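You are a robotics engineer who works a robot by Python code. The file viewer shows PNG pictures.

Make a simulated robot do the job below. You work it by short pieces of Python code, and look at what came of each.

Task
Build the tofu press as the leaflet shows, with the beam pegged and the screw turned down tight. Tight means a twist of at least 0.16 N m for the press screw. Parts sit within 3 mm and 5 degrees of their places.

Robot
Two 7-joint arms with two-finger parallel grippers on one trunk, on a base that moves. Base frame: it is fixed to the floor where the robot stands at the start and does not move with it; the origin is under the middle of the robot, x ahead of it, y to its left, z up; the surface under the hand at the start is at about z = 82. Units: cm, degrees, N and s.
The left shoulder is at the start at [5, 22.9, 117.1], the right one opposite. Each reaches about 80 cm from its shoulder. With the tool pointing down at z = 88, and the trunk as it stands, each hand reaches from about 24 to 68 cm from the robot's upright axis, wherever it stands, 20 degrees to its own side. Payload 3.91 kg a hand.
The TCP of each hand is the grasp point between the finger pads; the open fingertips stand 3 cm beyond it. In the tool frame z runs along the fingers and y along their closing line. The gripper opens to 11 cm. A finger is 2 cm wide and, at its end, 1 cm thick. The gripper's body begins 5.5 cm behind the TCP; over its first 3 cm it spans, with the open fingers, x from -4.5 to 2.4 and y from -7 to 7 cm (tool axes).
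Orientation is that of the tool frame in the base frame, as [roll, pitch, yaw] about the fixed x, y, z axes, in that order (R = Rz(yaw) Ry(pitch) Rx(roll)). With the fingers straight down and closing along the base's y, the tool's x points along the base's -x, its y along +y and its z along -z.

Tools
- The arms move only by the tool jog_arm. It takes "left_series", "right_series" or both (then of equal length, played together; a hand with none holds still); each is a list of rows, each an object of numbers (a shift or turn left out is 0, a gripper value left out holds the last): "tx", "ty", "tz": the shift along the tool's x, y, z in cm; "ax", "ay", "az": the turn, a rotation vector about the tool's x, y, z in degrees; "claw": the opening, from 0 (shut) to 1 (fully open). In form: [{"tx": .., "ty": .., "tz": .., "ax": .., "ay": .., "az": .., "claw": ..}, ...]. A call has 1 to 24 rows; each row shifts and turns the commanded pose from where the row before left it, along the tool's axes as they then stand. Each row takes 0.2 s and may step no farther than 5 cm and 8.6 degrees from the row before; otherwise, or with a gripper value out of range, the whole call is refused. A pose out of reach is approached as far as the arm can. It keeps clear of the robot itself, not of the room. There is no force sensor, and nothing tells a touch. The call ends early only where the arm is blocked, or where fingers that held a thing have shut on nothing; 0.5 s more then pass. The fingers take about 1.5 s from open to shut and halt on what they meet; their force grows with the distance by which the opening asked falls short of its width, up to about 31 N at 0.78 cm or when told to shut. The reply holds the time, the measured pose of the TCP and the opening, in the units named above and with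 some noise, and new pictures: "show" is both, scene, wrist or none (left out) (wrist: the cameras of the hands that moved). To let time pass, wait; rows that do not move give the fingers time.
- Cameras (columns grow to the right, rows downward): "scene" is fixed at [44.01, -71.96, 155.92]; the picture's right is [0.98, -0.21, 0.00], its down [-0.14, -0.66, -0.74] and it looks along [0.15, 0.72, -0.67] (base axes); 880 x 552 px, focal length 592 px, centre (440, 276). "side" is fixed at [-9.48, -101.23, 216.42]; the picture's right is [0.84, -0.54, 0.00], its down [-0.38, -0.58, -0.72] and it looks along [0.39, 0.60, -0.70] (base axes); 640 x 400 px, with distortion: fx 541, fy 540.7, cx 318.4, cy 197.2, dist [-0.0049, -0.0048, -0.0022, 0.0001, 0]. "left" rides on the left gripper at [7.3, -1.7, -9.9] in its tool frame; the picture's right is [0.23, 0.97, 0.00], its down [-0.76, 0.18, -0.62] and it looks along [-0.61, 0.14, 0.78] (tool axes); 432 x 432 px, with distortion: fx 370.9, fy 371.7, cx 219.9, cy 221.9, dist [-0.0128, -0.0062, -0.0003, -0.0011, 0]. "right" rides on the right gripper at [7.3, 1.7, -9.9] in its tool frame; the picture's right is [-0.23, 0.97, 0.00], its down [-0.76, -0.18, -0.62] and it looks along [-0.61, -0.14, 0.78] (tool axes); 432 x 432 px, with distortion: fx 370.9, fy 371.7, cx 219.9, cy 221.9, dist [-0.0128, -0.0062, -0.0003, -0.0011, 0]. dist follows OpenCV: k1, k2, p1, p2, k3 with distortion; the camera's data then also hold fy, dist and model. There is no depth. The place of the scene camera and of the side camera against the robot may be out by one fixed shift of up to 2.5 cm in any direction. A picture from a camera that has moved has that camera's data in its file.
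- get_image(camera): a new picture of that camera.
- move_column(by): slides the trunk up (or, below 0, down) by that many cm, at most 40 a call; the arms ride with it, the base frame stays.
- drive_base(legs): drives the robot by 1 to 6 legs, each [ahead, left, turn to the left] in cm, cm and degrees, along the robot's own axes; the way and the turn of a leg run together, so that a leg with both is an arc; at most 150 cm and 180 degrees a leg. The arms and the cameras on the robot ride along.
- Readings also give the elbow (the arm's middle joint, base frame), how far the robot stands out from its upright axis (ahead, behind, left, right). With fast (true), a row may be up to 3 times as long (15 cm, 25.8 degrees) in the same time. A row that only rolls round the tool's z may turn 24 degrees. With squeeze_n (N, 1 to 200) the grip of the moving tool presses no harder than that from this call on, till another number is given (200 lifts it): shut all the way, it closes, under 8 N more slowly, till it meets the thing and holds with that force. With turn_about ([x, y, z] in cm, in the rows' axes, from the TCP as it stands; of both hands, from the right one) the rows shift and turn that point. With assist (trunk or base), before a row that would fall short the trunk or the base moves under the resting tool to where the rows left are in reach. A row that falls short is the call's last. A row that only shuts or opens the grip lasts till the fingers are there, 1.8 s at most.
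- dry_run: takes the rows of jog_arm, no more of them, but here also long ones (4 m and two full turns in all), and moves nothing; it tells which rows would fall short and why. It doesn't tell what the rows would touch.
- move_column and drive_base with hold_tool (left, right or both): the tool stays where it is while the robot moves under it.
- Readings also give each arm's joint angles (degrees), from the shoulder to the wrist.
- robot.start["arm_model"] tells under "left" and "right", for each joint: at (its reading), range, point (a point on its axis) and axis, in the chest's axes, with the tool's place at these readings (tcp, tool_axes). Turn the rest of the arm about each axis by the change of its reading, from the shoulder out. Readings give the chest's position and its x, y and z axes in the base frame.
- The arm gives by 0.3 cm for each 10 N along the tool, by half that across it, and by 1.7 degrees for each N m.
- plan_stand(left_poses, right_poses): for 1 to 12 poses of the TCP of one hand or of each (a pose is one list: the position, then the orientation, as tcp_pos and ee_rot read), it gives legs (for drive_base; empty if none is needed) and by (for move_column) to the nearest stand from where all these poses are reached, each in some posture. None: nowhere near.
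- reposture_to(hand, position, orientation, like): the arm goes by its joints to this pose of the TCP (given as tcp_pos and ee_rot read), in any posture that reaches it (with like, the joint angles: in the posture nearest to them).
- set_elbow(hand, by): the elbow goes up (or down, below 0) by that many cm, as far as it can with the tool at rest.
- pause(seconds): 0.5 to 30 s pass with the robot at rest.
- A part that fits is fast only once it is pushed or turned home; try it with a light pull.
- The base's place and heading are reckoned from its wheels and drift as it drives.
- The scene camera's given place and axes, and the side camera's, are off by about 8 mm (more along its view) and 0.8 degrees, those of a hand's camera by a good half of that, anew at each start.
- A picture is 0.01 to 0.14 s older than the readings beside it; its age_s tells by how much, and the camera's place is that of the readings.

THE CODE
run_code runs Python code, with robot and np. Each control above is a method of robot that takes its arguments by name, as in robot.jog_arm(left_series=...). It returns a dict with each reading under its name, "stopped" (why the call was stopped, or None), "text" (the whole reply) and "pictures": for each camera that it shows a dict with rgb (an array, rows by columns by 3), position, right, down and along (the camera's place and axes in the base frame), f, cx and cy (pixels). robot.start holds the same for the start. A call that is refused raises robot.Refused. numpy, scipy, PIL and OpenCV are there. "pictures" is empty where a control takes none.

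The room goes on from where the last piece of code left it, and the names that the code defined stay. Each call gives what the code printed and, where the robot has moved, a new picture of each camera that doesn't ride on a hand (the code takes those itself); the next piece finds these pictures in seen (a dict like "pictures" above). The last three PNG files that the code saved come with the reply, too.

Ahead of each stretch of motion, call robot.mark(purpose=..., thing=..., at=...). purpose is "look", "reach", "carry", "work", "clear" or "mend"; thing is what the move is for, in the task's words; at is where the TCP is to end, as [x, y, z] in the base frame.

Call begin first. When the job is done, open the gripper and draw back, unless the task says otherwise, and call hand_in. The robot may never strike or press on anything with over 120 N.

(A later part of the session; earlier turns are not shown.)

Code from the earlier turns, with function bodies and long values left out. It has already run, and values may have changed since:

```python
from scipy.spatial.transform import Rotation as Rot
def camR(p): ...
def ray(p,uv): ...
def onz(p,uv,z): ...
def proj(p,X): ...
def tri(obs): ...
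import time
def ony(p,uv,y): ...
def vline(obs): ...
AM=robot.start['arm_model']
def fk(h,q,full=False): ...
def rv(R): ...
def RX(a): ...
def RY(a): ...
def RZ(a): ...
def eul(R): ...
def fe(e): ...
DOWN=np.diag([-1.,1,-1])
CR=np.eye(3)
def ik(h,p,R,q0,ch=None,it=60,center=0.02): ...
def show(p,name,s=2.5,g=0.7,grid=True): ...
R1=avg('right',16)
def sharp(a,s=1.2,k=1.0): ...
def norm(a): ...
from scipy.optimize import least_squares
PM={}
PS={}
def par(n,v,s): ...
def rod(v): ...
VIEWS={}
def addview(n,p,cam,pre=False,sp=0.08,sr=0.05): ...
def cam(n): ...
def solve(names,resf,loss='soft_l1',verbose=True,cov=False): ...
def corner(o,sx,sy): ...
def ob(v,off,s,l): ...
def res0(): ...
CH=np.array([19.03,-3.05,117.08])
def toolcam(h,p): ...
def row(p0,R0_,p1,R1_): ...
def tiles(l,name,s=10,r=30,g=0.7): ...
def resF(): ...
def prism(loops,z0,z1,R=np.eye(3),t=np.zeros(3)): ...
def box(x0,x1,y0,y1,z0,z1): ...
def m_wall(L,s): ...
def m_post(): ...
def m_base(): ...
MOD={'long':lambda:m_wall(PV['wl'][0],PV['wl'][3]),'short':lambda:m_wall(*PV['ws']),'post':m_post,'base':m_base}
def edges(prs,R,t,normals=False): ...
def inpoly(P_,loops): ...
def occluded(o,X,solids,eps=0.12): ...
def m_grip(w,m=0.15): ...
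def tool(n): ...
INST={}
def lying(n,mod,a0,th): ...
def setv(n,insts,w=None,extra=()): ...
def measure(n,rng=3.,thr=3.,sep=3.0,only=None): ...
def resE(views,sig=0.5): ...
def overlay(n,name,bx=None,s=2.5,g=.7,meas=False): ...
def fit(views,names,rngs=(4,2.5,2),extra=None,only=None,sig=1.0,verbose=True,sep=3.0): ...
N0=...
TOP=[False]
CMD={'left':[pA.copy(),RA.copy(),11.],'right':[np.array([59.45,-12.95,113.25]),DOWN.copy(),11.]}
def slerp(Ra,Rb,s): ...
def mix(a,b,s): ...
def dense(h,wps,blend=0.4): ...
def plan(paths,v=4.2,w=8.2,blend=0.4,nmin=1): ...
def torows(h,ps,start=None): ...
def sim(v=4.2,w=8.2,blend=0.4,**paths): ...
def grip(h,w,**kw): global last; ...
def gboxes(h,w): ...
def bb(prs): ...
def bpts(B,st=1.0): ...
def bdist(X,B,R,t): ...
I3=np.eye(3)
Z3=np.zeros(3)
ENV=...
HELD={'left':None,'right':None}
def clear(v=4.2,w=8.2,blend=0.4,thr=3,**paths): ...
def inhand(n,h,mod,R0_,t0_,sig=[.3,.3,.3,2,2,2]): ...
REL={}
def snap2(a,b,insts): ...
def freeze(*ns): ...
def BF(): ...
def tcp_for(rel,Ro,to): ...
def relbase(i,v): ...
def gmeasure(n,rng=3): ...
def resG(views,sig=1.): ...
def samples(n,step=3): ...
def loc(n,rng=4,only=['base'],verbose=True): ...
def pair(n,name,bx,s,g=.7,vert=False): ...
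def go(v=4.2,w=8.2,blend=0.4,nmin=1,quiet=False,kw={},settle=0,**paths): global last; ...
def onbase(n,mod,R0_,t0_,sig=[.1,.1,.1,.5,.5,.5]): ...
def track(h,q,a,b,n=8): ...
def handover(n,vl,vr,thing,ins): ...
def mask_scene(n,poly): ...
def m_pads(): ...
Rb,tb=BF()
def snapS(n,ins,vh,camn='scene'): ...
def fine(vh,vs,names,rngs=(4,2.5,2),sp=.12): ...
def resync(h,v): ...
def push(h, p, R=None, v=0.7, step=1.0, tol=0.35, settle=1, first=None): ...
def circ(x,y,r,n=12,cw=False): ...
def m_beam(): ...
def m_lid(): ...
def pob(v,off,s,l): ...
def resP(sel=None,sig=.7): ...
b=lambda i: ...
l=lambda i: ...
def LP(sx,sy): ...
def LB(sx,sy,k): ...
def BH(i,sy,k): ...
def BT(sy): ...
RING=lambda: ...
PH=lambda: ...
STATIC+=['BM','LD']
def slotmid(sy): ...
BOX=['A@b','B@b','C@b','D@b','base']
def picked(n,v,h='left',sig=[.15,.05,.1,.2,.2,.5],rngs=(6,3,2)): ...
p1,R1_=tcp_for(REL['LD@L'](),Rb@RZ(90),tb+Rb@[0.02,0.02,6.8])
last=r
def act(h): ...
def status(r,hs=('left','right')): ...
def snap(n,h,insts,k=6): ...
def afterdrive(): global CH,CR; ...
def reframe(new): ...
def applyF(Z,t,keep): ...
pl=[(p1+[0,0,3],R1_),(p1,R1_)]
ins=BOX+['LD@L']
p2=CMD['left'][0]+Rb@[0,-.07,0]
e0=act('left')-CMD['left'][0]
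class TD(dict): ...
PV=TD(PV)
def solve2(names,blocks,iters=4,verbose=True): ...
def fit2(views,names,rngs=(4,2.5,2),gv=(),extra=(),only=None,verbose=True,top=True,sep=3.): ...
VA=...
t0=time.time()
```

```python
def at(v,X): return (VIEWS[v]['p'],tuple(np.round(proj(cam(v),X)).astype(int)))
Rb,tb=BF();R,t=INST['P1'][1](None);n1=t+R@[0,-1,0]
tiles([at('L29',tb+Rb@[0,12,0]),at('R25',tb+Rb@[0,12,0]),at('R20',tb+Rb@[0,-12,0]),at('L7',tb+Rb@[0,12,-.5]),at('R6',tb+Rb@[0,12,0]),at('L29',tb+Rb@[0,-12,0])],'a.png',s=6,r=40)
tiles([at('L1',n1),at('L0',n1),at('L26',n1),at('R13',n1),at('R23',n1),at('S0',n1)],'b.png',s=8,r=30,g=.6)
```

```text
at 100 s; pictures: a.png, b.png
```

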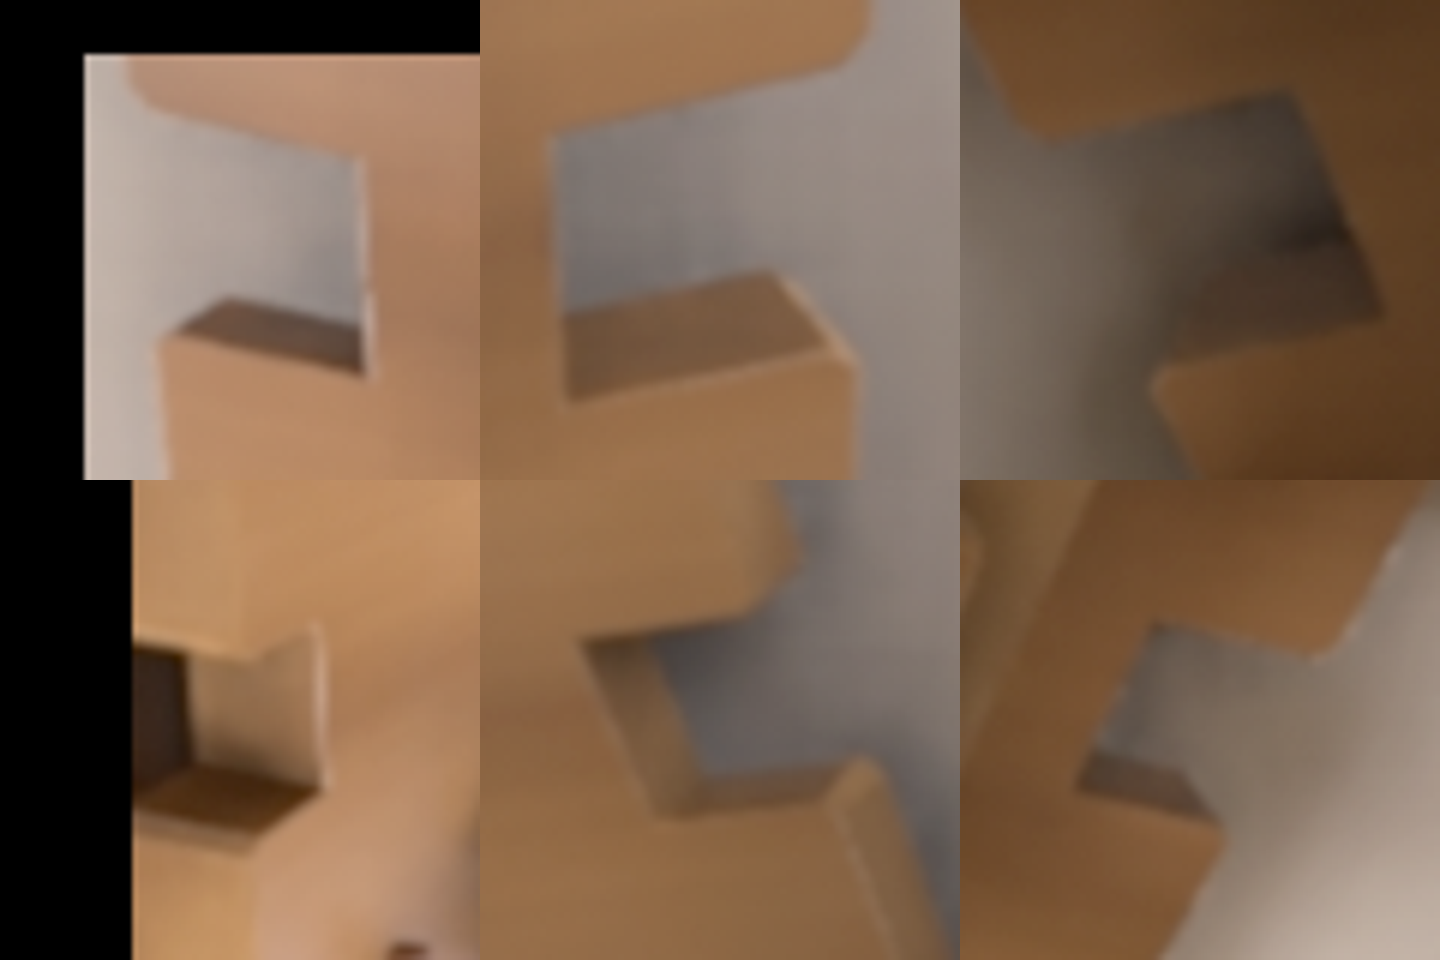

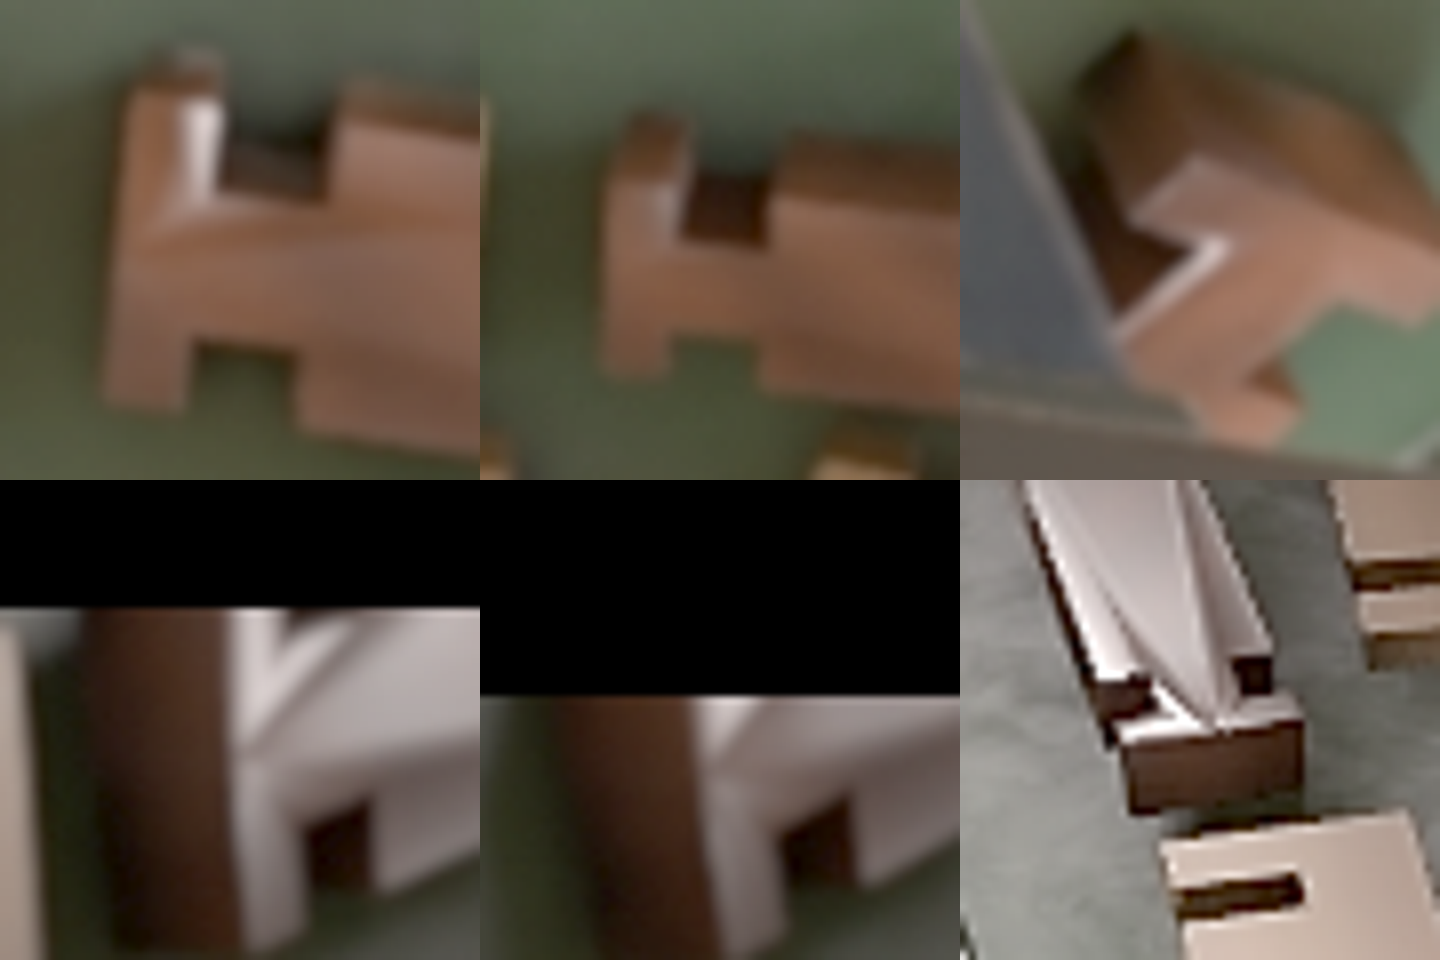

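```python
def postgrasp(beta,yc,foot):
    b=np.radians(beta);z=np.array([0,-np.sin(b),-np.cos(b)]);x=np.array([0,-np.cos(b),np.sin(b)])*(1 if foot else -1)
    R=np.array([x,np.cross(z,x),z]).T;p=np.array([0,yc+1.7*np.sin(b),-1.1+.22+3*np.cos(b)+np.sin(b)])
    return p,R
def comp(Ro,to,g): return to+Ro@g[0],Ro@g[1]
def postpose(sy,out=0,up=0):   # local z faces outward
    z=Rb@[0,sy,0];y=np.array([0,0,1.]);return np.array([np.cross(y,z),y,z]).T,tb+Rb@[0,sy*(11.93+out),up]
def chain(h,L,q=None,a=None):
    q=last[h+'_joint angles'] if q is None else q;a=CMD[h] if a is None else a
    for n,b in L:
        q,e,el,QQ=track(h,q,a,b,10);print(h,n,b[0].round(1),q.round(0),round(e,1),'elbow',el.round(0),'wrist',(b[0]-19*b[1][:,2]).round(0),'j6min',abs(QQ[:,5]).min().round(0));a=b
    return q
g1=postgrasp(22,5,False);pk1=comp(*INST['P1'][1](None),g1);pl1=comp(*postpose(1,2.5),g1)
def beamgrasp(lean):
    b=np.radians(lean);z=np.array([np.sin(b),0,-np.cos(b)]);x=np.array([-np.cos(b),0,-np.sin(b)])
    return np.array([-14.3,0,.6])-1.6*z,np.array([x,np.cross(z,x),z]).T
def beampose(out): return Rb@RZ(-90),tb+Rb@[0,out,10.28]
for lean in(0,30):
    gb=beamgrasp(lean)
    chain('left',[('P1',pk1),('mid',(np.array([55,5,100.]),RZ(180)@DOWN)),('post',pl1),('beam',comp(*INST['BM'][1](None),gb)),('mid',(np.array([70,20,100.]),RZ(180)@DOWN)),('b0',comp(*beampose(29),gb)),('b1',comp(*beampose(5),gb)),('b2',comp(*beampose(0),gb))])
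g2=postgrasp(62,7,True);pk2=comp(*INST['P2'][1](None),g2);pl2=comp(*postpose(-1,2.5),g2)
chain('right',[('mid',(np.array([58,-15,108.]),RY(-30)@RZ(-90)@DOWN)),('P2',pk2),('mid',(np.array([53,-20,108.]),RZ(-230)@DOWN)),('post',pl2)])
print('stool',onz(cam('R7'),np.array([(185,640),(330,520),(350,772)])/2.5,45),onz(cam('L29'),np.array([(930,655),(1080,590)])/2.5,45),onz(cam('R10'),np.array([(297,315)])/2.5,0))
```

```text
left P1 [54.5 25.4 85.8] [ 118.  104. -143.  124.  -92.   59.  126.] 0.0 elbow [ 31.  49. 113.] wrist [ 54.  32. 103.] j6min 38.0
left mid [ 55.   5. 100.] [ 120.   44. -119.  130.  -78.   72.   91.] 0.0 elbow [ 53.  34. 128.] wrist [ 55.   5. 119.] j6min 60.0
left post [54.3 -9.8 90.8] [  80.   46. -118.  117. -161.   -7.   45.] 0.0 elbow [ 55.  34. 112.] wrist [56.  8. 98.] j6min 3.0
left beam [80.8 21.7 85.8] [ 148.   33. -146.  100. -163.  -60.   89.] 52.9 elbow [ 47.  31. 139.] wrist [ 81.  22. 105.] j6min 10.0
left mid [ 70.  20. 100.] [ 169.   64. -146.  108. -163.  -81.  171.] 56.0 elbow [ 39.  44. 131.] wrist [ 70.  20. 119.] j6min 60.0
left b0 [57.5 16.6 97.6] [ -24.  146.  -14.  139. -112.  -18.  171.] 59.0 elbow [ 45.  33. 140.] wrist [ 58.  17. 117.] j6min 18.0
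left b1 [54.7 -7.2 97.6] [-65. 146.  66. 117. -78.  67. 171.] 19.3 elbow [ 56.  28. 128.] wrist [ 55.  -7. 117.] j6min 6.0
left b2 [ 54.1 -12.2  97.6] [-65. 146.  68. 113. -77.  67. 171.] 13.1 elbow [ 56.  28. 128.] wrist [ 54. -12. 117.] j6min 67.0
left P1 [54.5 25.4 85.8] [ 118.  104. -143.  124.  -92.   59.  126.] 0.0 elbow [ 31.  49. 113.] wrist [ 54.  32. 103.] j6min 38.0
left mid [ 55.   5. 100.] [ 120.   44. -119.  130.  -78.   72.   91.] 0.0 elbow [ 53.  34. 128.] wrist [ 55.   5. 119.] j6min 60.0
left post [54.3 -9.8 90.8] [  80.   46. -118.  117. -161.   -7.   45.] 0.0 elbow [ 55.  34. 112.] wrist [56.  8. 98.] j6min 3.0
left beam [80.8 20.9 85.6] [ 143.   -9. -146.  108. -163.  -55.   96.] 54.3 elbow [ 47.   8. 140.] wrist [ 82.  11. 102.] j6min 9.0
left mid [ 70.  20. 100.] [ 169.    9. -146.  136. -163.  -43.  160.] 52.9 elbow [ 37.  20. 147.] wrist [ 70.  20. 119.] j6min 43.0
left b0 [57.6 17.4 97.4] [ -32.  146.  -26.  129. -123.  -41.  171.] 55.1 elbow [ 47.  33. 138.] wrist [ 59.  27. 114.] j6min 21.0
left b1 [54.8 -6.4 97.4] [-56. 146.  45. 126. -73.  24. 171.] 11.6 elbow [ 55.  29. 131.] wrist [ 56.   3. 114.] j6min 8.0
left b2 [ 54.2 -11.4  97.4] [-65. 146.  58. 122. -83.  32. 171.] 5.2 elbow [ 56.  29. 127.] wrist [ 55.  -2. 114.] j6min 26.0
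right mid [ 58. -15. 108.] [ 105.   27.  -89.  123. -105.   86.   -5.] 0.0 elbow [ 43. -45. 124.] wrist [ 48. -15. 124.] j6min 68.0
right P2 [74.7  1.9 85. ] [  78.  -15. -123.   68. -163.   59.  112.] 1.4 elbow [ 49. -23. 110.] wrist [58.  1. 94.] j6min 59.0
right mid [ 53. -20. 108.] [100.  34. -82. 115. -76.  98. 121.] 0.0 elbow [ 41. -47. 122.] wrist [ 53. -20. 127.] j6min 65.0
right post [ 50.4 -42.1  93.7] [ 77.  78. -87. 107. -68.  71. 107.] 0.0 elbow [ 20. -57. 115.] wrist [ 49. -51. 110.] j6min 71.0
stool [[  1.44 -59.51  45.  ]
 [ 19.27 -52.6   45.  ]
 [  6.19 -80.29  45.  ]] [[ -0.91 -70.22  45.  ]
 [  8.87 -81.16  45.  ]] [[  4.17 -53.12   0.  ]]
at 100 s; pictures: none, as the robot has not moved
```

```python
def ikS(h,p,R,sw,ch=None,cr=None):
    # posture with the elbow swung sw degrees above level, natural branch
    ch=CH if ch is None else ch;cr=CR if cr is None else cr
    p=cr.T@(p-ch);R=cr.T@R;s=1 if h=='left' else -1;S=np.array([5,22.9*s,0]);W=p-19*R[:,2];u=W-S;d=np.linalg.norm(u);u/=d
    if d>60.7: return None
    o=np.cross([0,0,1],u)*s;o/=np.linalg.norm(o);up=np.cross(u,o)*s
    a=(31.1**2-30.05**2+d*d)/(2*d);E=S+a*u+np.sqrt(31.1**2-a*a)*(np.cos(np.radians(sw))*o+np.sin(np.radians(sw))*up)
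    def f1(x): pts=fk(h,np.r_[x,0,0,0],True)[2];return np.r_[(pts[3]-E)*.2,pts[5]-W]
    x=least_squares(f1,[90,30,-90,90],method='lm').x
    best=None
    for j7 in(-100,20,140):
        r=least_squares(lambda y:rv(fk(h,np.r_[x,y])[1]@R.T),[-90,60,j7],method='lm');y=r.x
        if r.cost<1e-6: break
    y=(y+180)%360-180
    if y[1]<0: y=(np.array([y[0]+180,-y[1],y[2]+180])+180)%360-180
    return np.r_[x,y],cr@E+ch
def scan(n,h,pose,sws=(-30,0,25,50),**k):
    rg=np.array(AM[h]['range']);s=''
    for sw in sws:
        r=ikS(h,*pose[:2],sw,**k)
        if r is None: s+=' far';continue
        q=r[0];s+=f' |{sw}: {q.round(0).astype(int)} m={min((q-rg[:,0]).min(),(rg[:,1]-q).min()):.0f}'
    print(n,s)
for be in(35,45):
    g=postgrasp(be,6,False);scan(f'P1 {be}','left',comp(*INST['P1'][1](None),g));scan(f'P2 {be}','left',comp(*INST['P2'][1](None),g));scan('Lpost','left',comp(*postpose(1,2),g))
    R,t=postpose(-1,2.5);scan('Rpost inner','left',comp(RZ(180)@R,t,g))
for be in(55,62):
    g=postgrasp(be,7,True);scan(f'P2 {be}','right',comp(*INST['P2'][1](None),g));scan('Rpost','right',comp(*postpose(-1,2.5),g))
for lean in(0,30):
    gb=beamgrasp(lean);scan(f'beam {lean}','left',comp(*INST['BM'][1](None),gb))
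    for o in(29,0): scan(f'b{o}','left',comp(*beampose(o),gb));scan(f'b{o} stand2','left',comp(*beampose(o),gb),ch=np.array([19,-16,117.1]))
for n,pose in [('pegpick',(np.array([52,44,91.]),RZ(90)@DOWN)),('peg',(np.array([50.7,-40.6,100.]),RZ(83)@DOWN)),('screwpick',(np.array([58,44,92.]),RZ(90)@DOWN)),('screw',(np.array([52.3,-26.4,104.]),RZ(90)@DOWN))]:
    scan(n,'left',pose,ch=np.array([19,-16,117.1]))
```

```text
P1 35  |-30: [ 149  136 -149  117  -95   89  109] m=-2 |0: [ 126  115 -146  117  -79   63  107] m=1 |25: [  67  101 -103  117  -61   42   98] m=27 |50: [-13 110 -38 117 -25  27  70] m=27
P2 35  |-30: [  46   31  -61   97 -159   85 -109] m=5 |0: [  72   36  -96   97 -143   74  -89] m=21 |25: [  93   29 -124   97 -132   61  -74] m=23 |50: [ 107   16 -146   97 -125   46  -59] m=1
Lpost  |-30: [  37   41  -58  121 -106   50  -25] m=23 |0: [ 72  46 -98 121 -99  24 -16] m=23 |25: [  98   38 -129  121 -110    3    7] m=18 |50: [ 114   21 -150  121   98   20  171] m=-3
Rpost inner  |-30: [  58   -7  -81   78 -120   40   -5] m=16 |0: [  77   -8 -102   78 -109   23   10] m=15 |25: [  92  -13 -119   78 -110    8   31] m=10 |50: [ 105  -23 -135   78  109    9 -168] m=0
P1 45  |-30: [ 149  138 -508  111  -86   88  101] m=-361 |0: [ 128  117 -149  111  -68   63   95] m=-2 |25: [  84  102 -122  111  -46   45   81] m=25 |50: [-10 106 -44 111 -10  35  53] m=33
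P2 45  |-30: [  43   32  -63  100 -172   82 -105] m=-8 |0: [  70   36  -98  100 -157   76  -82] m=7 |25: [  90   29 -125  100 -147   67  -64] m=17 |50: [ 104   15 -147  100 -140   55  -46] m=-0
Lpost  |-30: [  43   38  -61  122 -111   61  -16] m=22 |0: [  76   42  -98  122 -104   36   -5] m=22 |25: [ 102   34 -127  122 -103   14    7] m=20 |50: [ 118   18 -147  122  109    8  166] m=-0
Rpost inner  |-30: [  61  -12  -79   74 -119   52   -4] m=11 |0: [  79  -12 -100   74 -102   35    6] m=11 |25: [  94  -16 -117   74  -84   20    7] m=7 |50: [ 107  -25 -132   74  -25    7  -33] m=-2
P2 55  |-30: [  54   -9  -84   67 -179   62   74] m=-15 |0: [  70  -10 -107   67 -164   60   93] m=0 |25: [  83  -16 -125   67 -151   55  109] m=7 |50: [  93  -26 -142   67 -140   47  124] m=-3
Rpost  |-30: [ 17  58  -9 103 -84  97 108] m=18 |0: [ 53  78 -63 103 -65  74 101] m=41 |25: [ 127   71 -151  103  -44   58   89] m=-4 |50: [ 138   53 -177  103  -15   48   67] m=-30
P2 62  |-30: [ 52  -8 -86  68 170  61  81] m=-6 |0: [  68  -10 -109   68 -174   61  100] m=-10 |25: [  80  -17 -127   68 -162   58  116] m=2 |50: [  91  -26 -144   68 -150   52  132] m=-3
Rpost  |-30: [ 20  58 -11 107 -89  98 112] m=17 |0: [ 61  78 -69 107 -71  74 108] m=37 |25: [ 130   69 -151  107  -52   56   97] m=-4 |50: [ 141   50 -176  107  -24   44   77] m=-29
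beam 0  |-30: [  53   41  -45   65 -122   94  -61] m=21 |0: [ 73  48 -85  65 -97  79 -55] m=36 |25: [  92   45 -119   65  -76   65  -56] m=28 |50: [ 104   36 -149   65  -51   53  -63] m=-2
b29  |-30: [  34   57  -25  131 -103  117  150] m=-2 |0: [ 89  73 -89 131 -91  90 154] m=13 |25: [ 140   61 -148  131  -81   67  152] m=-1 |50: [ 152   40 -169  131  -67   44  144] m=-22
b29 stand2  |-30: [ 175  117 -160  127 -105  117  123] m=-13 |0: [ 94  96 -95 127 -91  90 127] m=17 |25: [  7 112 -21 127 -80  67 125] m=17 |50: [ -7 132 -20 127 -64  46 116] m=15
b0  |-30: [  66   10  -67  107 -109  114 -176] m=-4 |0: [  90   14  -90  107  -91   90 -172] m=-0 |25: [ 109   11 -110  107  -75   69 -175] m=-3 |50: [ 127    1 -128  107  -56   51  176] m=-4
b0 stand2  |-30: [  58   32  -57  127 -104  117  179] m=-7 |0: [  89   40  -90  127  -91   90 -177] m=-5 |25: [ 116   34 -119  127  -80   67 -179] m=-7 |50: [ 135   20 -139  127  -64   45  173] m=-1
beam 30  |-30: [  58   28  -54   58 -148  108  -57] m=7 |0: [  73   33  -88   58 -120   97  -46] m=18 |25: [  87   30 -118   58  -98   86  -42] m=29 |50: [  97   23 -144   58  -76   73  -43] m=3
b29  |-30: [-177  119  187  126  -86   95  132] m=-111 |0: [  7  87 -12 126 -72  68 127] m=18 |25: [ 166   71 -183  126  -54   48  115] m=-36 |50: [-19 131 -11 126 -23  34  88] m=16
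b29 stand2  |-30: [ 160  119 -143  113  -81  104  109] m=4 |0: [ 102  104 -106  113  -65   80  102] m=31 |25: [ 27 109 -48 113 -47  63  90] m=31 |50: [ -3 125 -35 113 -22  50  69] m=22
b0  |-30: [  57   28  -62  121 -109   83  177] m=-5 |0: [  87   34  -93  121  -96   57 -177] m=-5 |25: [ 111   28 -118  121  -85   35 -177] m=-5 |50: [ 129   15 -138  121  -57   14  166] m=6
b0 stand2  |-30: [ 39  50 -40 134 -99  86 163] m=9 |0: [ 84  62 -91 134 -89  58 165] m=7 |25: [ 123   53 -135  134  -77   35  161] m=10 |50: [ 140   34 -158  134  -42   15  133] m=-11
pegpick  |-30: [ -39   54   61   91 -118  104 -109] m=11 |0: [ 104  117 -109   91  -96   84 -102] m=30 |25: [ 243   66 -270   91  -79   66 -103] m=-123 |50: [ 203   63 -251   91  -57   49 -111] m=-104
peg  |-30: [  73  -19  -69   75 -113  110    2] m=4 |0: [ 92 -15 -88  75 -89  92   6] m=8 |25: [ 107  -17 -104   75  -69   77    3] m=6 |50: [ 122  -23 -119   75  -46   64   -6] m=0
screwpick  |-30: [ -26   63   48   81 -118  104 -107] m=11 |0: [ 110  106 -114   81  -95   85 -101] m=30 |25: [-132   75 -254   81  -76   68 -103] m=-107 |50: [ 184   67 -231   81  -53   53 -111] m=-84
screw  |-30: [  73    4  -62  106 -101  119   17] m=-4 |0: [ 95  11 -84 106 -83  95  18] m=20 |25: [ 115   10 -104  106  -68   75   13] m=33 |50: [ 133    2 -121  106  -48   58    1] m=25
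at 100 s; pictures: none, as the robot has not moved
```

```python
par('kd',[12,5,5],[1,1,1]);par('BK',[55.5,44,4.6],[2,2,2]);MOD['block']=lambda:[box(-PV['kd'][0]/2,PV['kd'][0]/2,-PV['kd'][1]/2,PV['kd'][1]/2,0,PV['kd'][2])];lying('BK','block',0,lambda:0)
def KC(sx,sy,k): return lambda:PV['kd']*[sx/2,sy/2,k]
pob('S0',(325,110),5,[('BK',KC(-1,1,1),139,170),('BK',KC(1,1,1),397,138),('BK',KC(1,-1,1),422,180),('BK',KC(-1,-1,1),157,222),('BK',KC(-1,-1,0),168,307),('BK',KC(1,-1,0),428,270)])
pob('L0',(0,0),2,[('BK',KC(-1,-1,0),640,437),('BK',KC(1,-1,0),596,546)]);pob('L1',(0,0),2.5,[('BK',KC(-1,-1,0),1020,241)]);pob('L2',(0,0),2.5,[('BK',KC(-1,-1,0),857,718)])
solve(['kd','BK'],lambda:resP(['BK']));print(resP(['BK']).round(1))
print('peg top',tri([(cam('S0'),(325+200/5-.5,110+152/5-.5)),(cam('L0'),(341.5,258))]))
print('knob top',tri([(cam('S0'),(325+346/5-.5,110+124/5-.5)),(cam('L0'),(328,290.5)),(cam('L1'),(1038/2.5-.5,476/2.5-.5))]))
for n in('S0','L0','L1'): VIEWS[n]['insts'].append('BK')
pair('S0','a.png',(345,120,420,180),10);pair('L0','b.png',(285,205,375,310),7);pair('L1','c.png',(350,85,432,220),7)
```

```text
kd [11.83  4.5   4.76] +- [0.1  0.3  0.12]
BK [55.49 43.85  4.34] +- [0.05 0.16 0.56]
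[ 0.4  0.4  0.2 -1.4  0.1  0.4  0.6 -0.1  0.4  2.3 -0.5  1.2  1.7 -1.2  0.4  0.4 -0.5 -0.3 -0.1  0.2]
peg top (array([51.86, 43.8 , 88.61]), [array([-0.6,  1.1]), array([0.6, 2. ])])
knob top (array([58.4 , 44.57, 88.69]), [array([-1. ,  1.5]), array([0.1, 1.3]), array([0.5, 1.7])])
at 100 s; pictures: a.png, b.png, c.png
```

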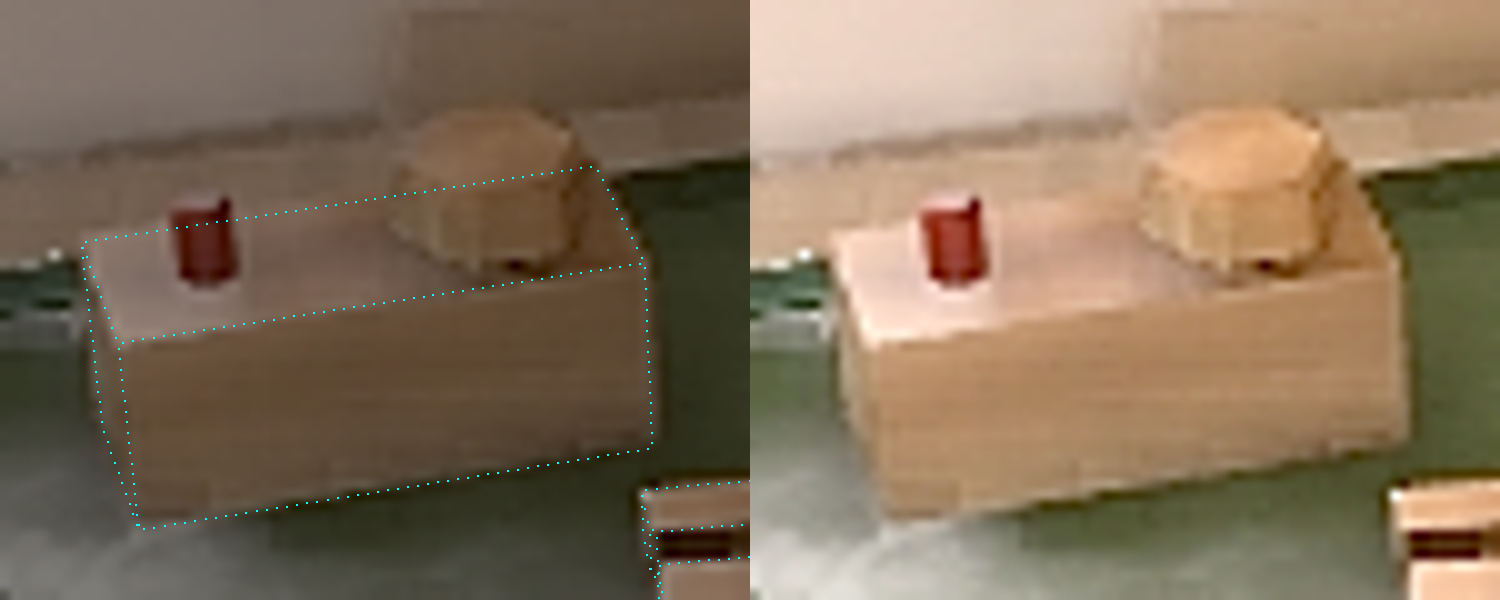

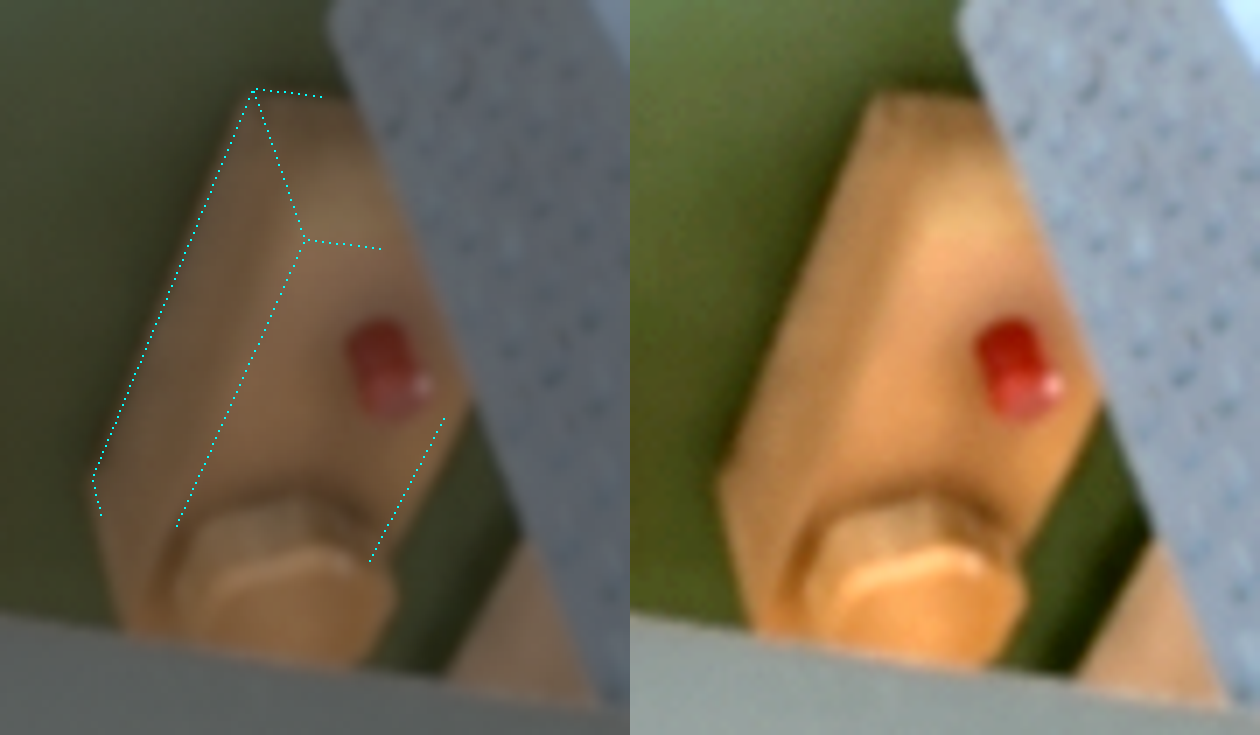

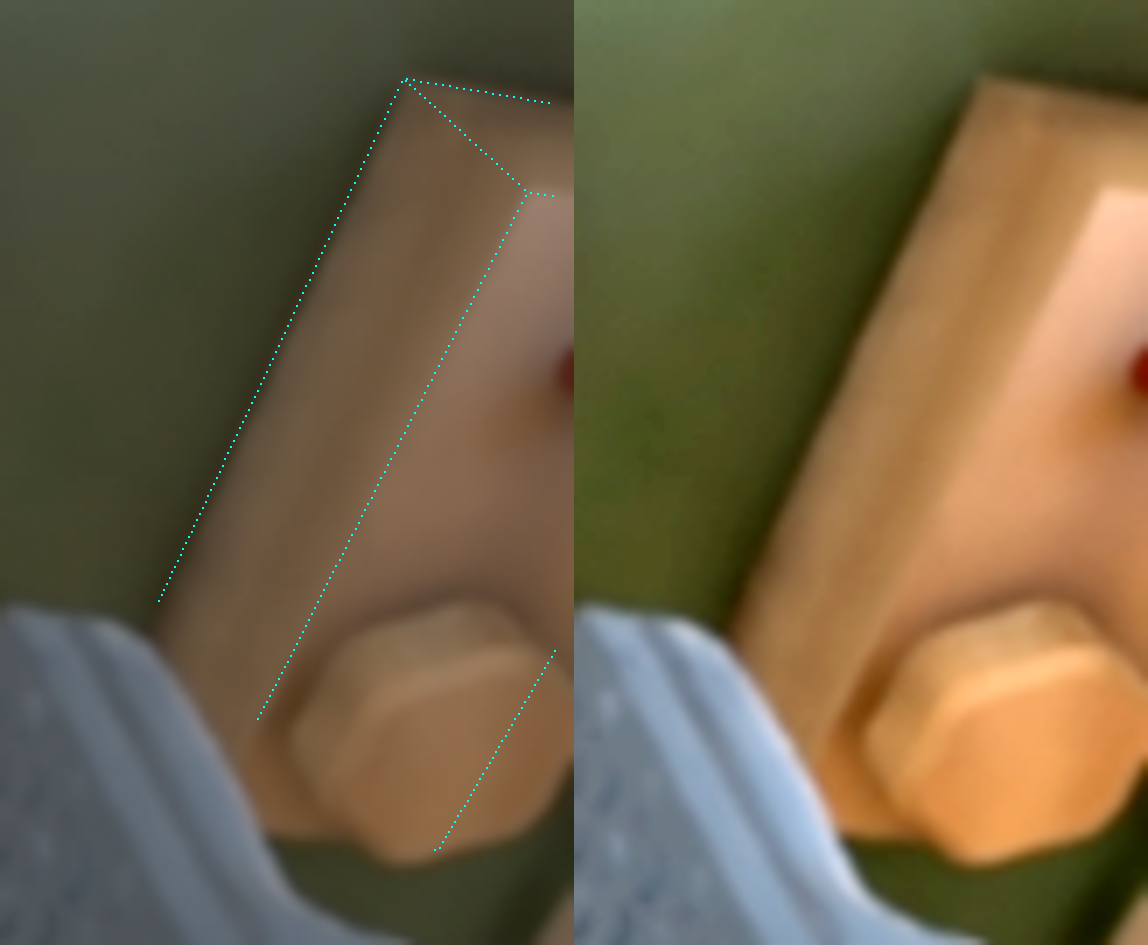

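```python
onbase('LD@b','lid',RZ(90).round(),[0,0,0],[.1,.1,.005,.02,.02,.5]);STATIC.append('LD@b');BOX.append('LD@b')
ENV['block']=([(-6,6,-2.5,2.6,0,4.8),(-4.4,-2.8,-.7,.9,4.8,6.5),(.8,5.2,-2,2.5,4.8,7)],*INST['BK'][1](None))
robot.mark(purpose='clear',thing='lid',at=(CMD['left'][0]+[0,0,7]).tolist())
grip('left',5.4);HELD['left']=None
g1=postgrasp(38,3.2,False);pk1=comp(*INST['P1'][1](None),g1)
pl=[(CMD['left'][0]+[0,0,9],None,5.5),(np.array([62,8,99.]),slerp(CMD['left'][1],pk1[1],.6),6),(pk1[0]+[0,0,7],pk1[1],6),(pk1[0]+[0,0,4],pk1[1],6)]
clear(left=pl+[(pk1[0],)]);sim(left=pl+[(pk1[0],)])
pl1=comp(*postpose(1,2.6),g1)
pl_next=[(pk1[0]+[0,-1,10],pk1[1]),(np.array([60,8,101.]),RY(-20)@RX(-25)@RZ(180)@DOWN),(pl1[0]+[0,3,5],pl1[1]),pl1]
sim(left=pl+[(pk1[0],)]+pl_next)
```

```text
left p [ 52.24 -26.49  92.58] err [-0.06 -0.11 -0.02] fk err [-0.13 -0.01  0.02] rot err [-0.12 -0.01  0.09] w 5.44 
   q [102.8, -17.3, -114.3, 75.4, -69.5, 66.8, 91.1] elbow [54.06, 1.61, 122.61]
t 100.8 chest [19.07, -3.18, 117.1] stopped None
clearance {('left', 'A@b'): (2.93, '1/35'), ('left', 'C@b'): (1.84, '1/35'), ('left', 'D@b'): (1.85, '1/35'), ('left', 'LD@b'): (0.73, '1/35'), ('left', 'P1'): (0.81, '35/35'), ('left', 'tray'): (0.23, '35/35'), ('left', 'block'): (2.45, '35/35')}
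rows 18
left end [  92.  100. -126.  119.  -65.   43.  102.] min [  92.  -16. -126.   76.  -70.   43.   91.] max [ 111.  106. -107.  125.  -65.   73.  114.] err 0.0 elbow [ 31.56  49.18 115.84]
every row is in reach
rows 44
left end [  75.   45. -105.  119. -101.   22.  -14.] min [  75.  -16. -125.   76. -112.   22.  -15.] max [111. 106. -98. 140. -66.  73. 114.] err 0.0 elbow [ 55.01  33.52 110.51]
every row is in reach
at 101 s; pictures: scene, side
```

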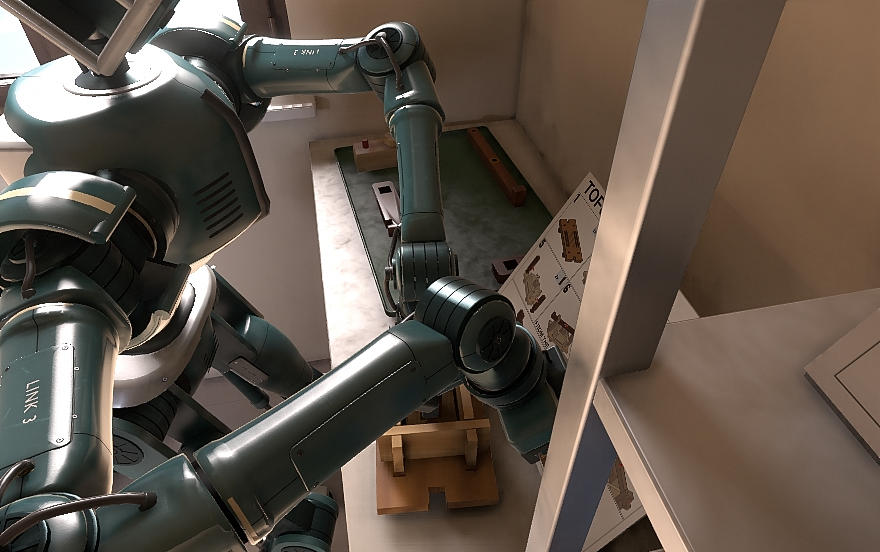

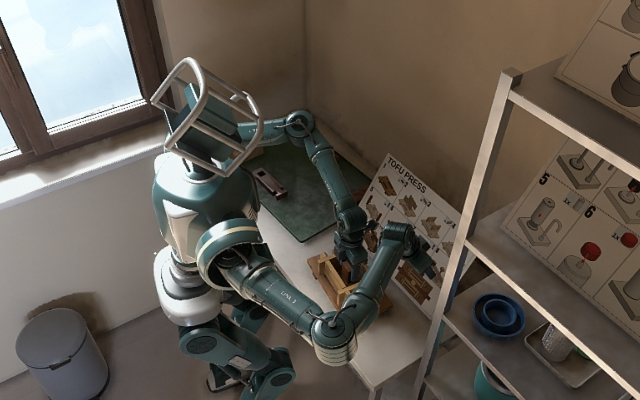

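```python
robot.mark(purpose='reach',thing='first post',at=pk1[0].tolist())
go(left=pl,settle=1)
snap('L31','left',['P1','P2']+BOX);overlay('L31','a.png')
```

```text
left p [54.5  24.06 89.74] err [-0.14  0.07  0.08] fk err [-0.05  0.04  0.33] rot err [-0.01  0.08  0.02] w 6.05 
   q [101.6, 106.4, -124.6, 122.8, -68.4, 53.8, 109.1] elbow [28.77, 49.33, 114.58]
t 104.9 chest [19.07, -3.17, 117.06] stopped None
at 105 s; pictures: scene, side, a.png
```

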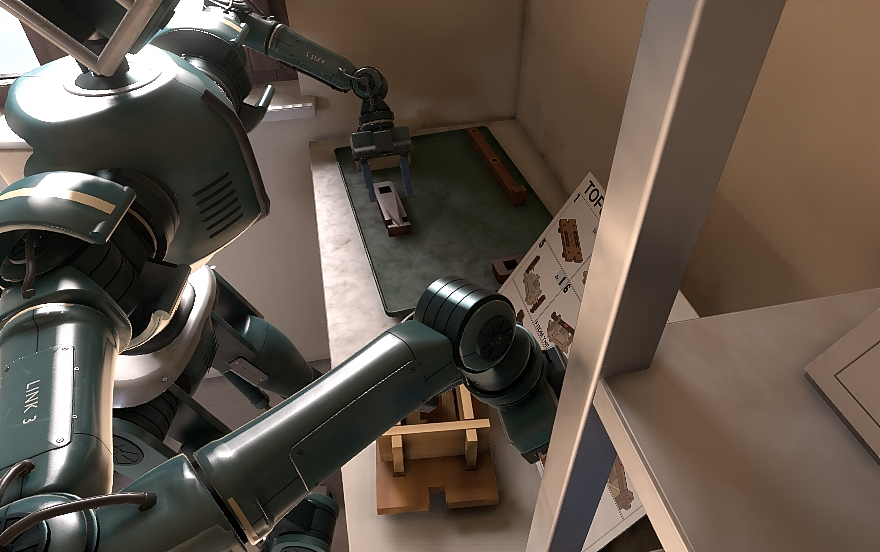

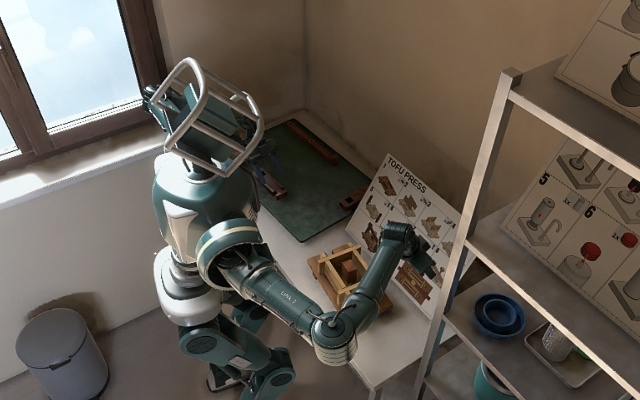

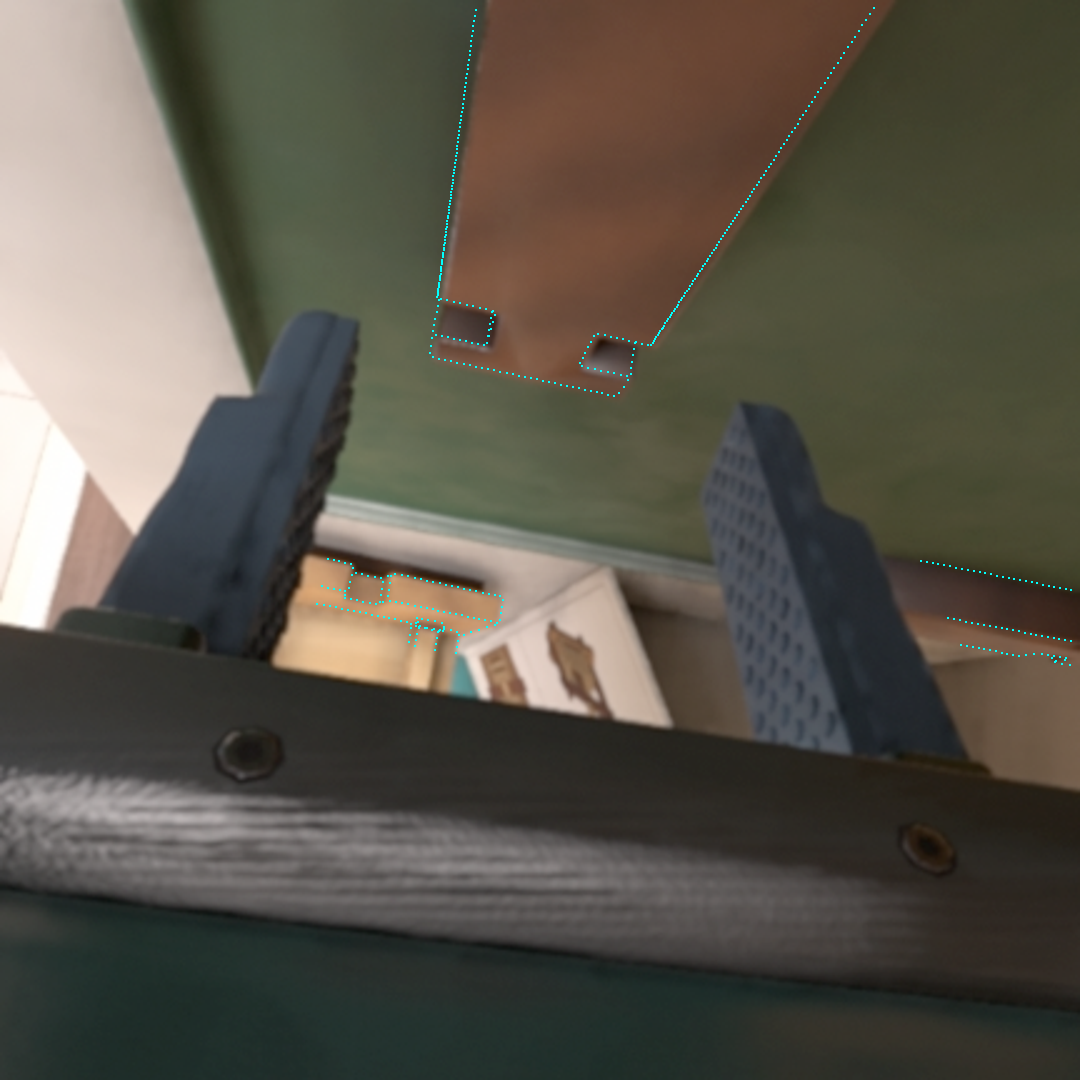

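```python
PS['v_L31'][:3]=.15
fit2(['L31'],['v_L31'],rngs=(7,3,2),only=['P1','P2','base'])
off=CMD['left'][0]-tool('L31')[1];print(off)
go(left=[(pk1[0]+off*[1,1,.5],None,5.8)],v=1.8);grip('left',0)
snap('L32','left',['P1','P2']+BOX);PS['v_L32'][:3]=.15
fit2(['L32'],['v_L32'],rngs=(7,3,2),only=['P1','P2','base']);overlay('L32','a.png')
```

```text
v_L31 [-0.12 -0.09 -0.13 -0.06 -0.08  0.04] +- [0.01 0.03 0.02 0.03 0.04 0.04]
{'L31': (303, 0.28)}
[ 0.19  0.06 -0.15]
left p [54.89 24.05 85.56] err [ 0.06 -0.   -0.02] fk err [ 0.01  0.03 -0.02] rot err [-0.01  0.08  0.02] w 5.76 
   q [89.6, 99.5, -124.0, 118.0, -63.6, 42.6, 101.4] elbow [31.78, 49.06, 115.89]
t 106.1 chest [19.06, -3.17, 117.1] stopped None
left p [54.89 24.04 85.55] err [ 0.06 -0.01 -0.03] fk err [ 0.01 -0.04  0.01] rot err [-0.01  0.16 -0.04] w 4.33 
   q [89.6, 99.5, -124.0, 118.1, -63.6, 42.5, 101.4] elbow [31.78, 49.06, 115.89]
t 107.1 chest [19.07, -3.17, 117.1] stopped None
v_L32 [-0.17  0.05  0.    0.06 -0.06 -0.07] +- [0.01 0.01 0.01 0.03 0.04 0.04]
{'L32': (329, 0.53)}
at 107 s; pictures: scene, side, a.png
```

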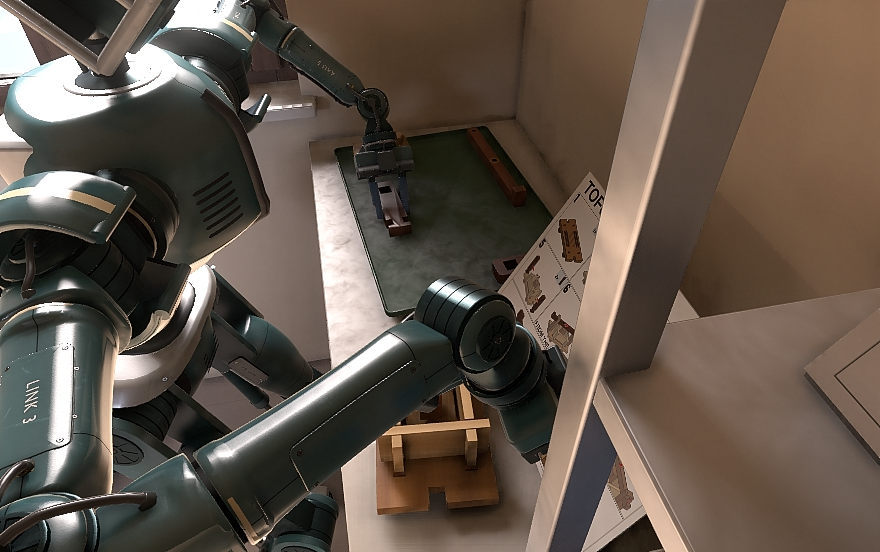

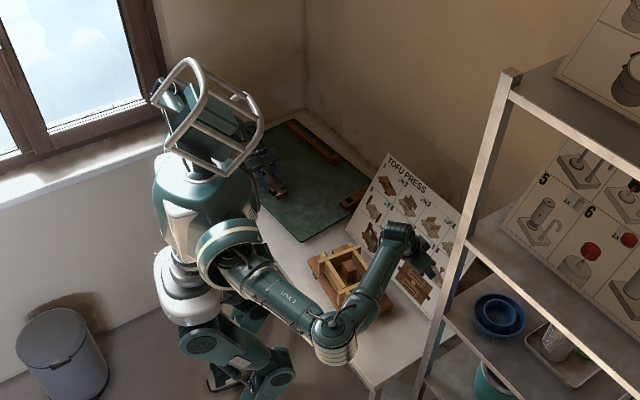

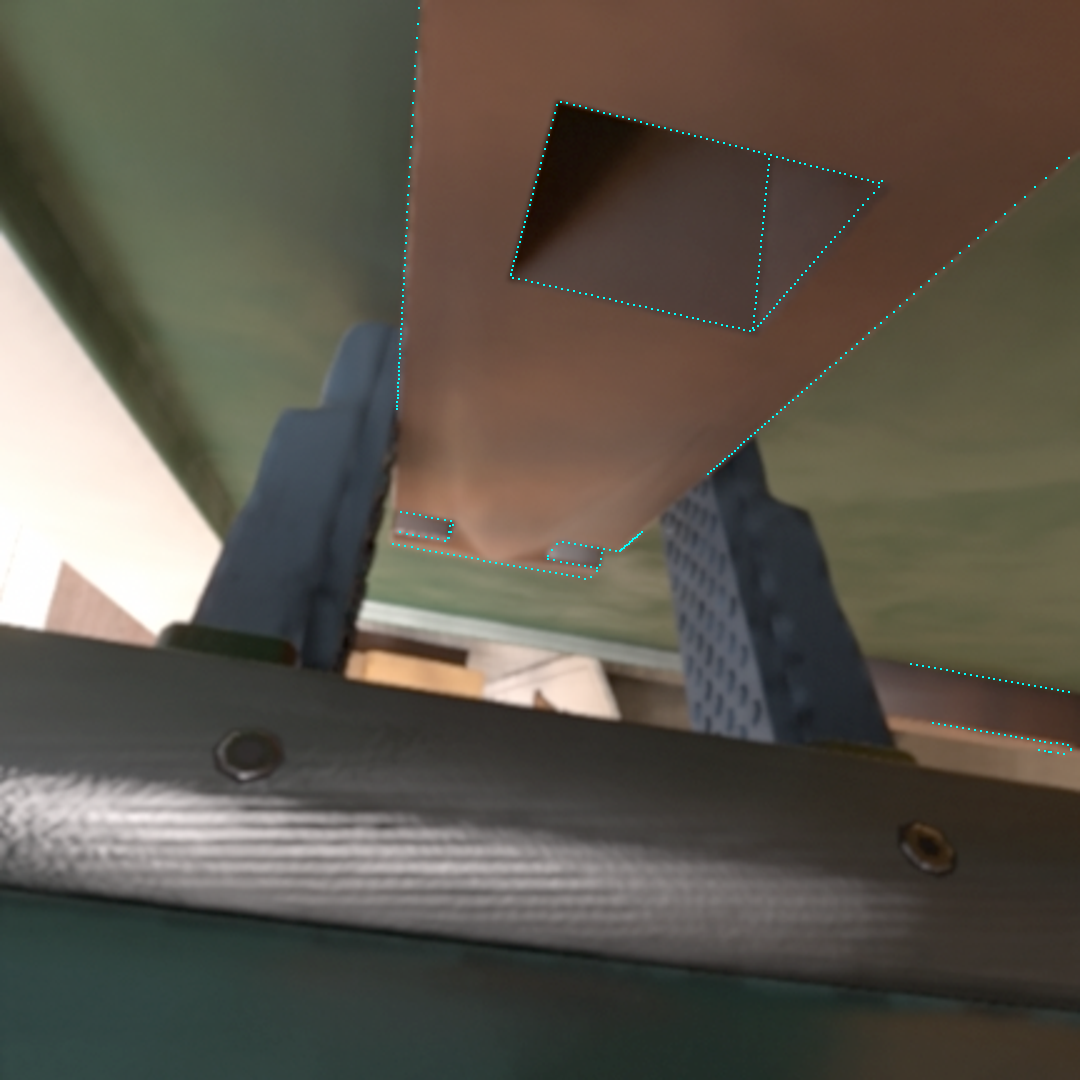

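```python
Rt,pt=tool('L32');Rw,tw=INST['P1'][1](None)
inhand('P1@L','left','post',Rt.T@Rw,Rt.T@(tw-pt),[.1,.05,.1,.2,.3,.2]);HELD['left']=('post',*REL['P1@L']());STATIC.remove('P1');print(HELD['left'])
g2=postgrasp(40,7,False);R_,t_=postpose(-1,2.6);pl2=comp(RZ(180)@R_,t_,g2)
KP=np.array([(-2.2,-15.5,-2),(-2.2,-13,.5),(2.2,-15.5,0),(-1.2,-8,9),(-1.2,-8,11.8),(2.2,-13,13.6),(-2.2,10.8,13.6),(2.2,10.8,9),(-1.2,20,12)])@Rb.T+tb
cT=toolcam('right',R1);GB=bpts(gboxes('right',11),2.)
obst=[(gboxes('left',6),pl2[1],pl2[0]),(bb(m_post()),R_,t_),ENV['shelf'],ENV['tray'],ENV['chest'],([(-7.5,7.5,-13,13,-3,0),(-7,7,-8.5,8.5,0,6),(-2.2,2.2,-16,30,0,13.4)],Rb,tb)]
rng=np.random.default_rng(0);cands=[];grp=[(m_grip(11),I3,Z3)]
t0=time.time()
while time.time()-t0<25:
    o=rng.uniform([22,-62,90],[44,-38,106]);d=(KP-o);d=(d/np.linalg.norm(d,axis=1,keepdims=True)).mean(0)+rng.normal(0,.07,3);d/=np.linalg.norm(d)
    a=np.array([-.45,-.1,.89]);a/=np.linalg.norm(a)
    R=Rot.from_rotvec(d*rng.uniform(-np.pi,np.pi)).as_matrix()@Rot.align_vectors([d],[a])[0].as_matrix();p=o-R@cT['position']
    L=(KP-p)@R;uv=proj(cT,L)
    if uv.min()<8 or uv.max()>424 or occluded(cT['position'],L,grp).any(): continue
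    X=GB@R.T+p;c=min(bdist(X,*b_) for b_ in obst)
    if c<3.5: continue
    cands.append((np.linalg.norm(KP-o,axis=1).mean()+.5*(o[2]-94)+np.degrees(np.linalg.norm(rv(R.T@CMD['right'][1])))*.03,o,p,R,c))
cands.sort(key=lambda c:c[0]);print(len(cands));rg=np.array(AM['right']['range']);good=[]
for s,o,p,R,c in cands[:150]:
    q,e,el,QQ=track('right',last['right_joint angles'],CMD['right'],(p,R),6);m=min((QQ-rg[:,0]).min(),(rg[:,1]-QQ).min())
    if e<.1 and m>5:
        good.append((p,R));print(len(good)-1,round(s,1),'cam',o.round(0),'tcp',p.round(0),'z',R[:,2].round(1),q.round(0),'m',round(m),'c',round(c,1),el.round(0))
    if len(good)>11: break
```

```text
('post', array([[ 0.  ,  0.79, -0.61],
       [ 1.  , -0.  ,  0.  ],
       [-0.  , -0.61, -0.79]]), array([-2.21, -0.01,  4.26]))
3626
at 107 s; pictures: none, as the robot has not moved
```

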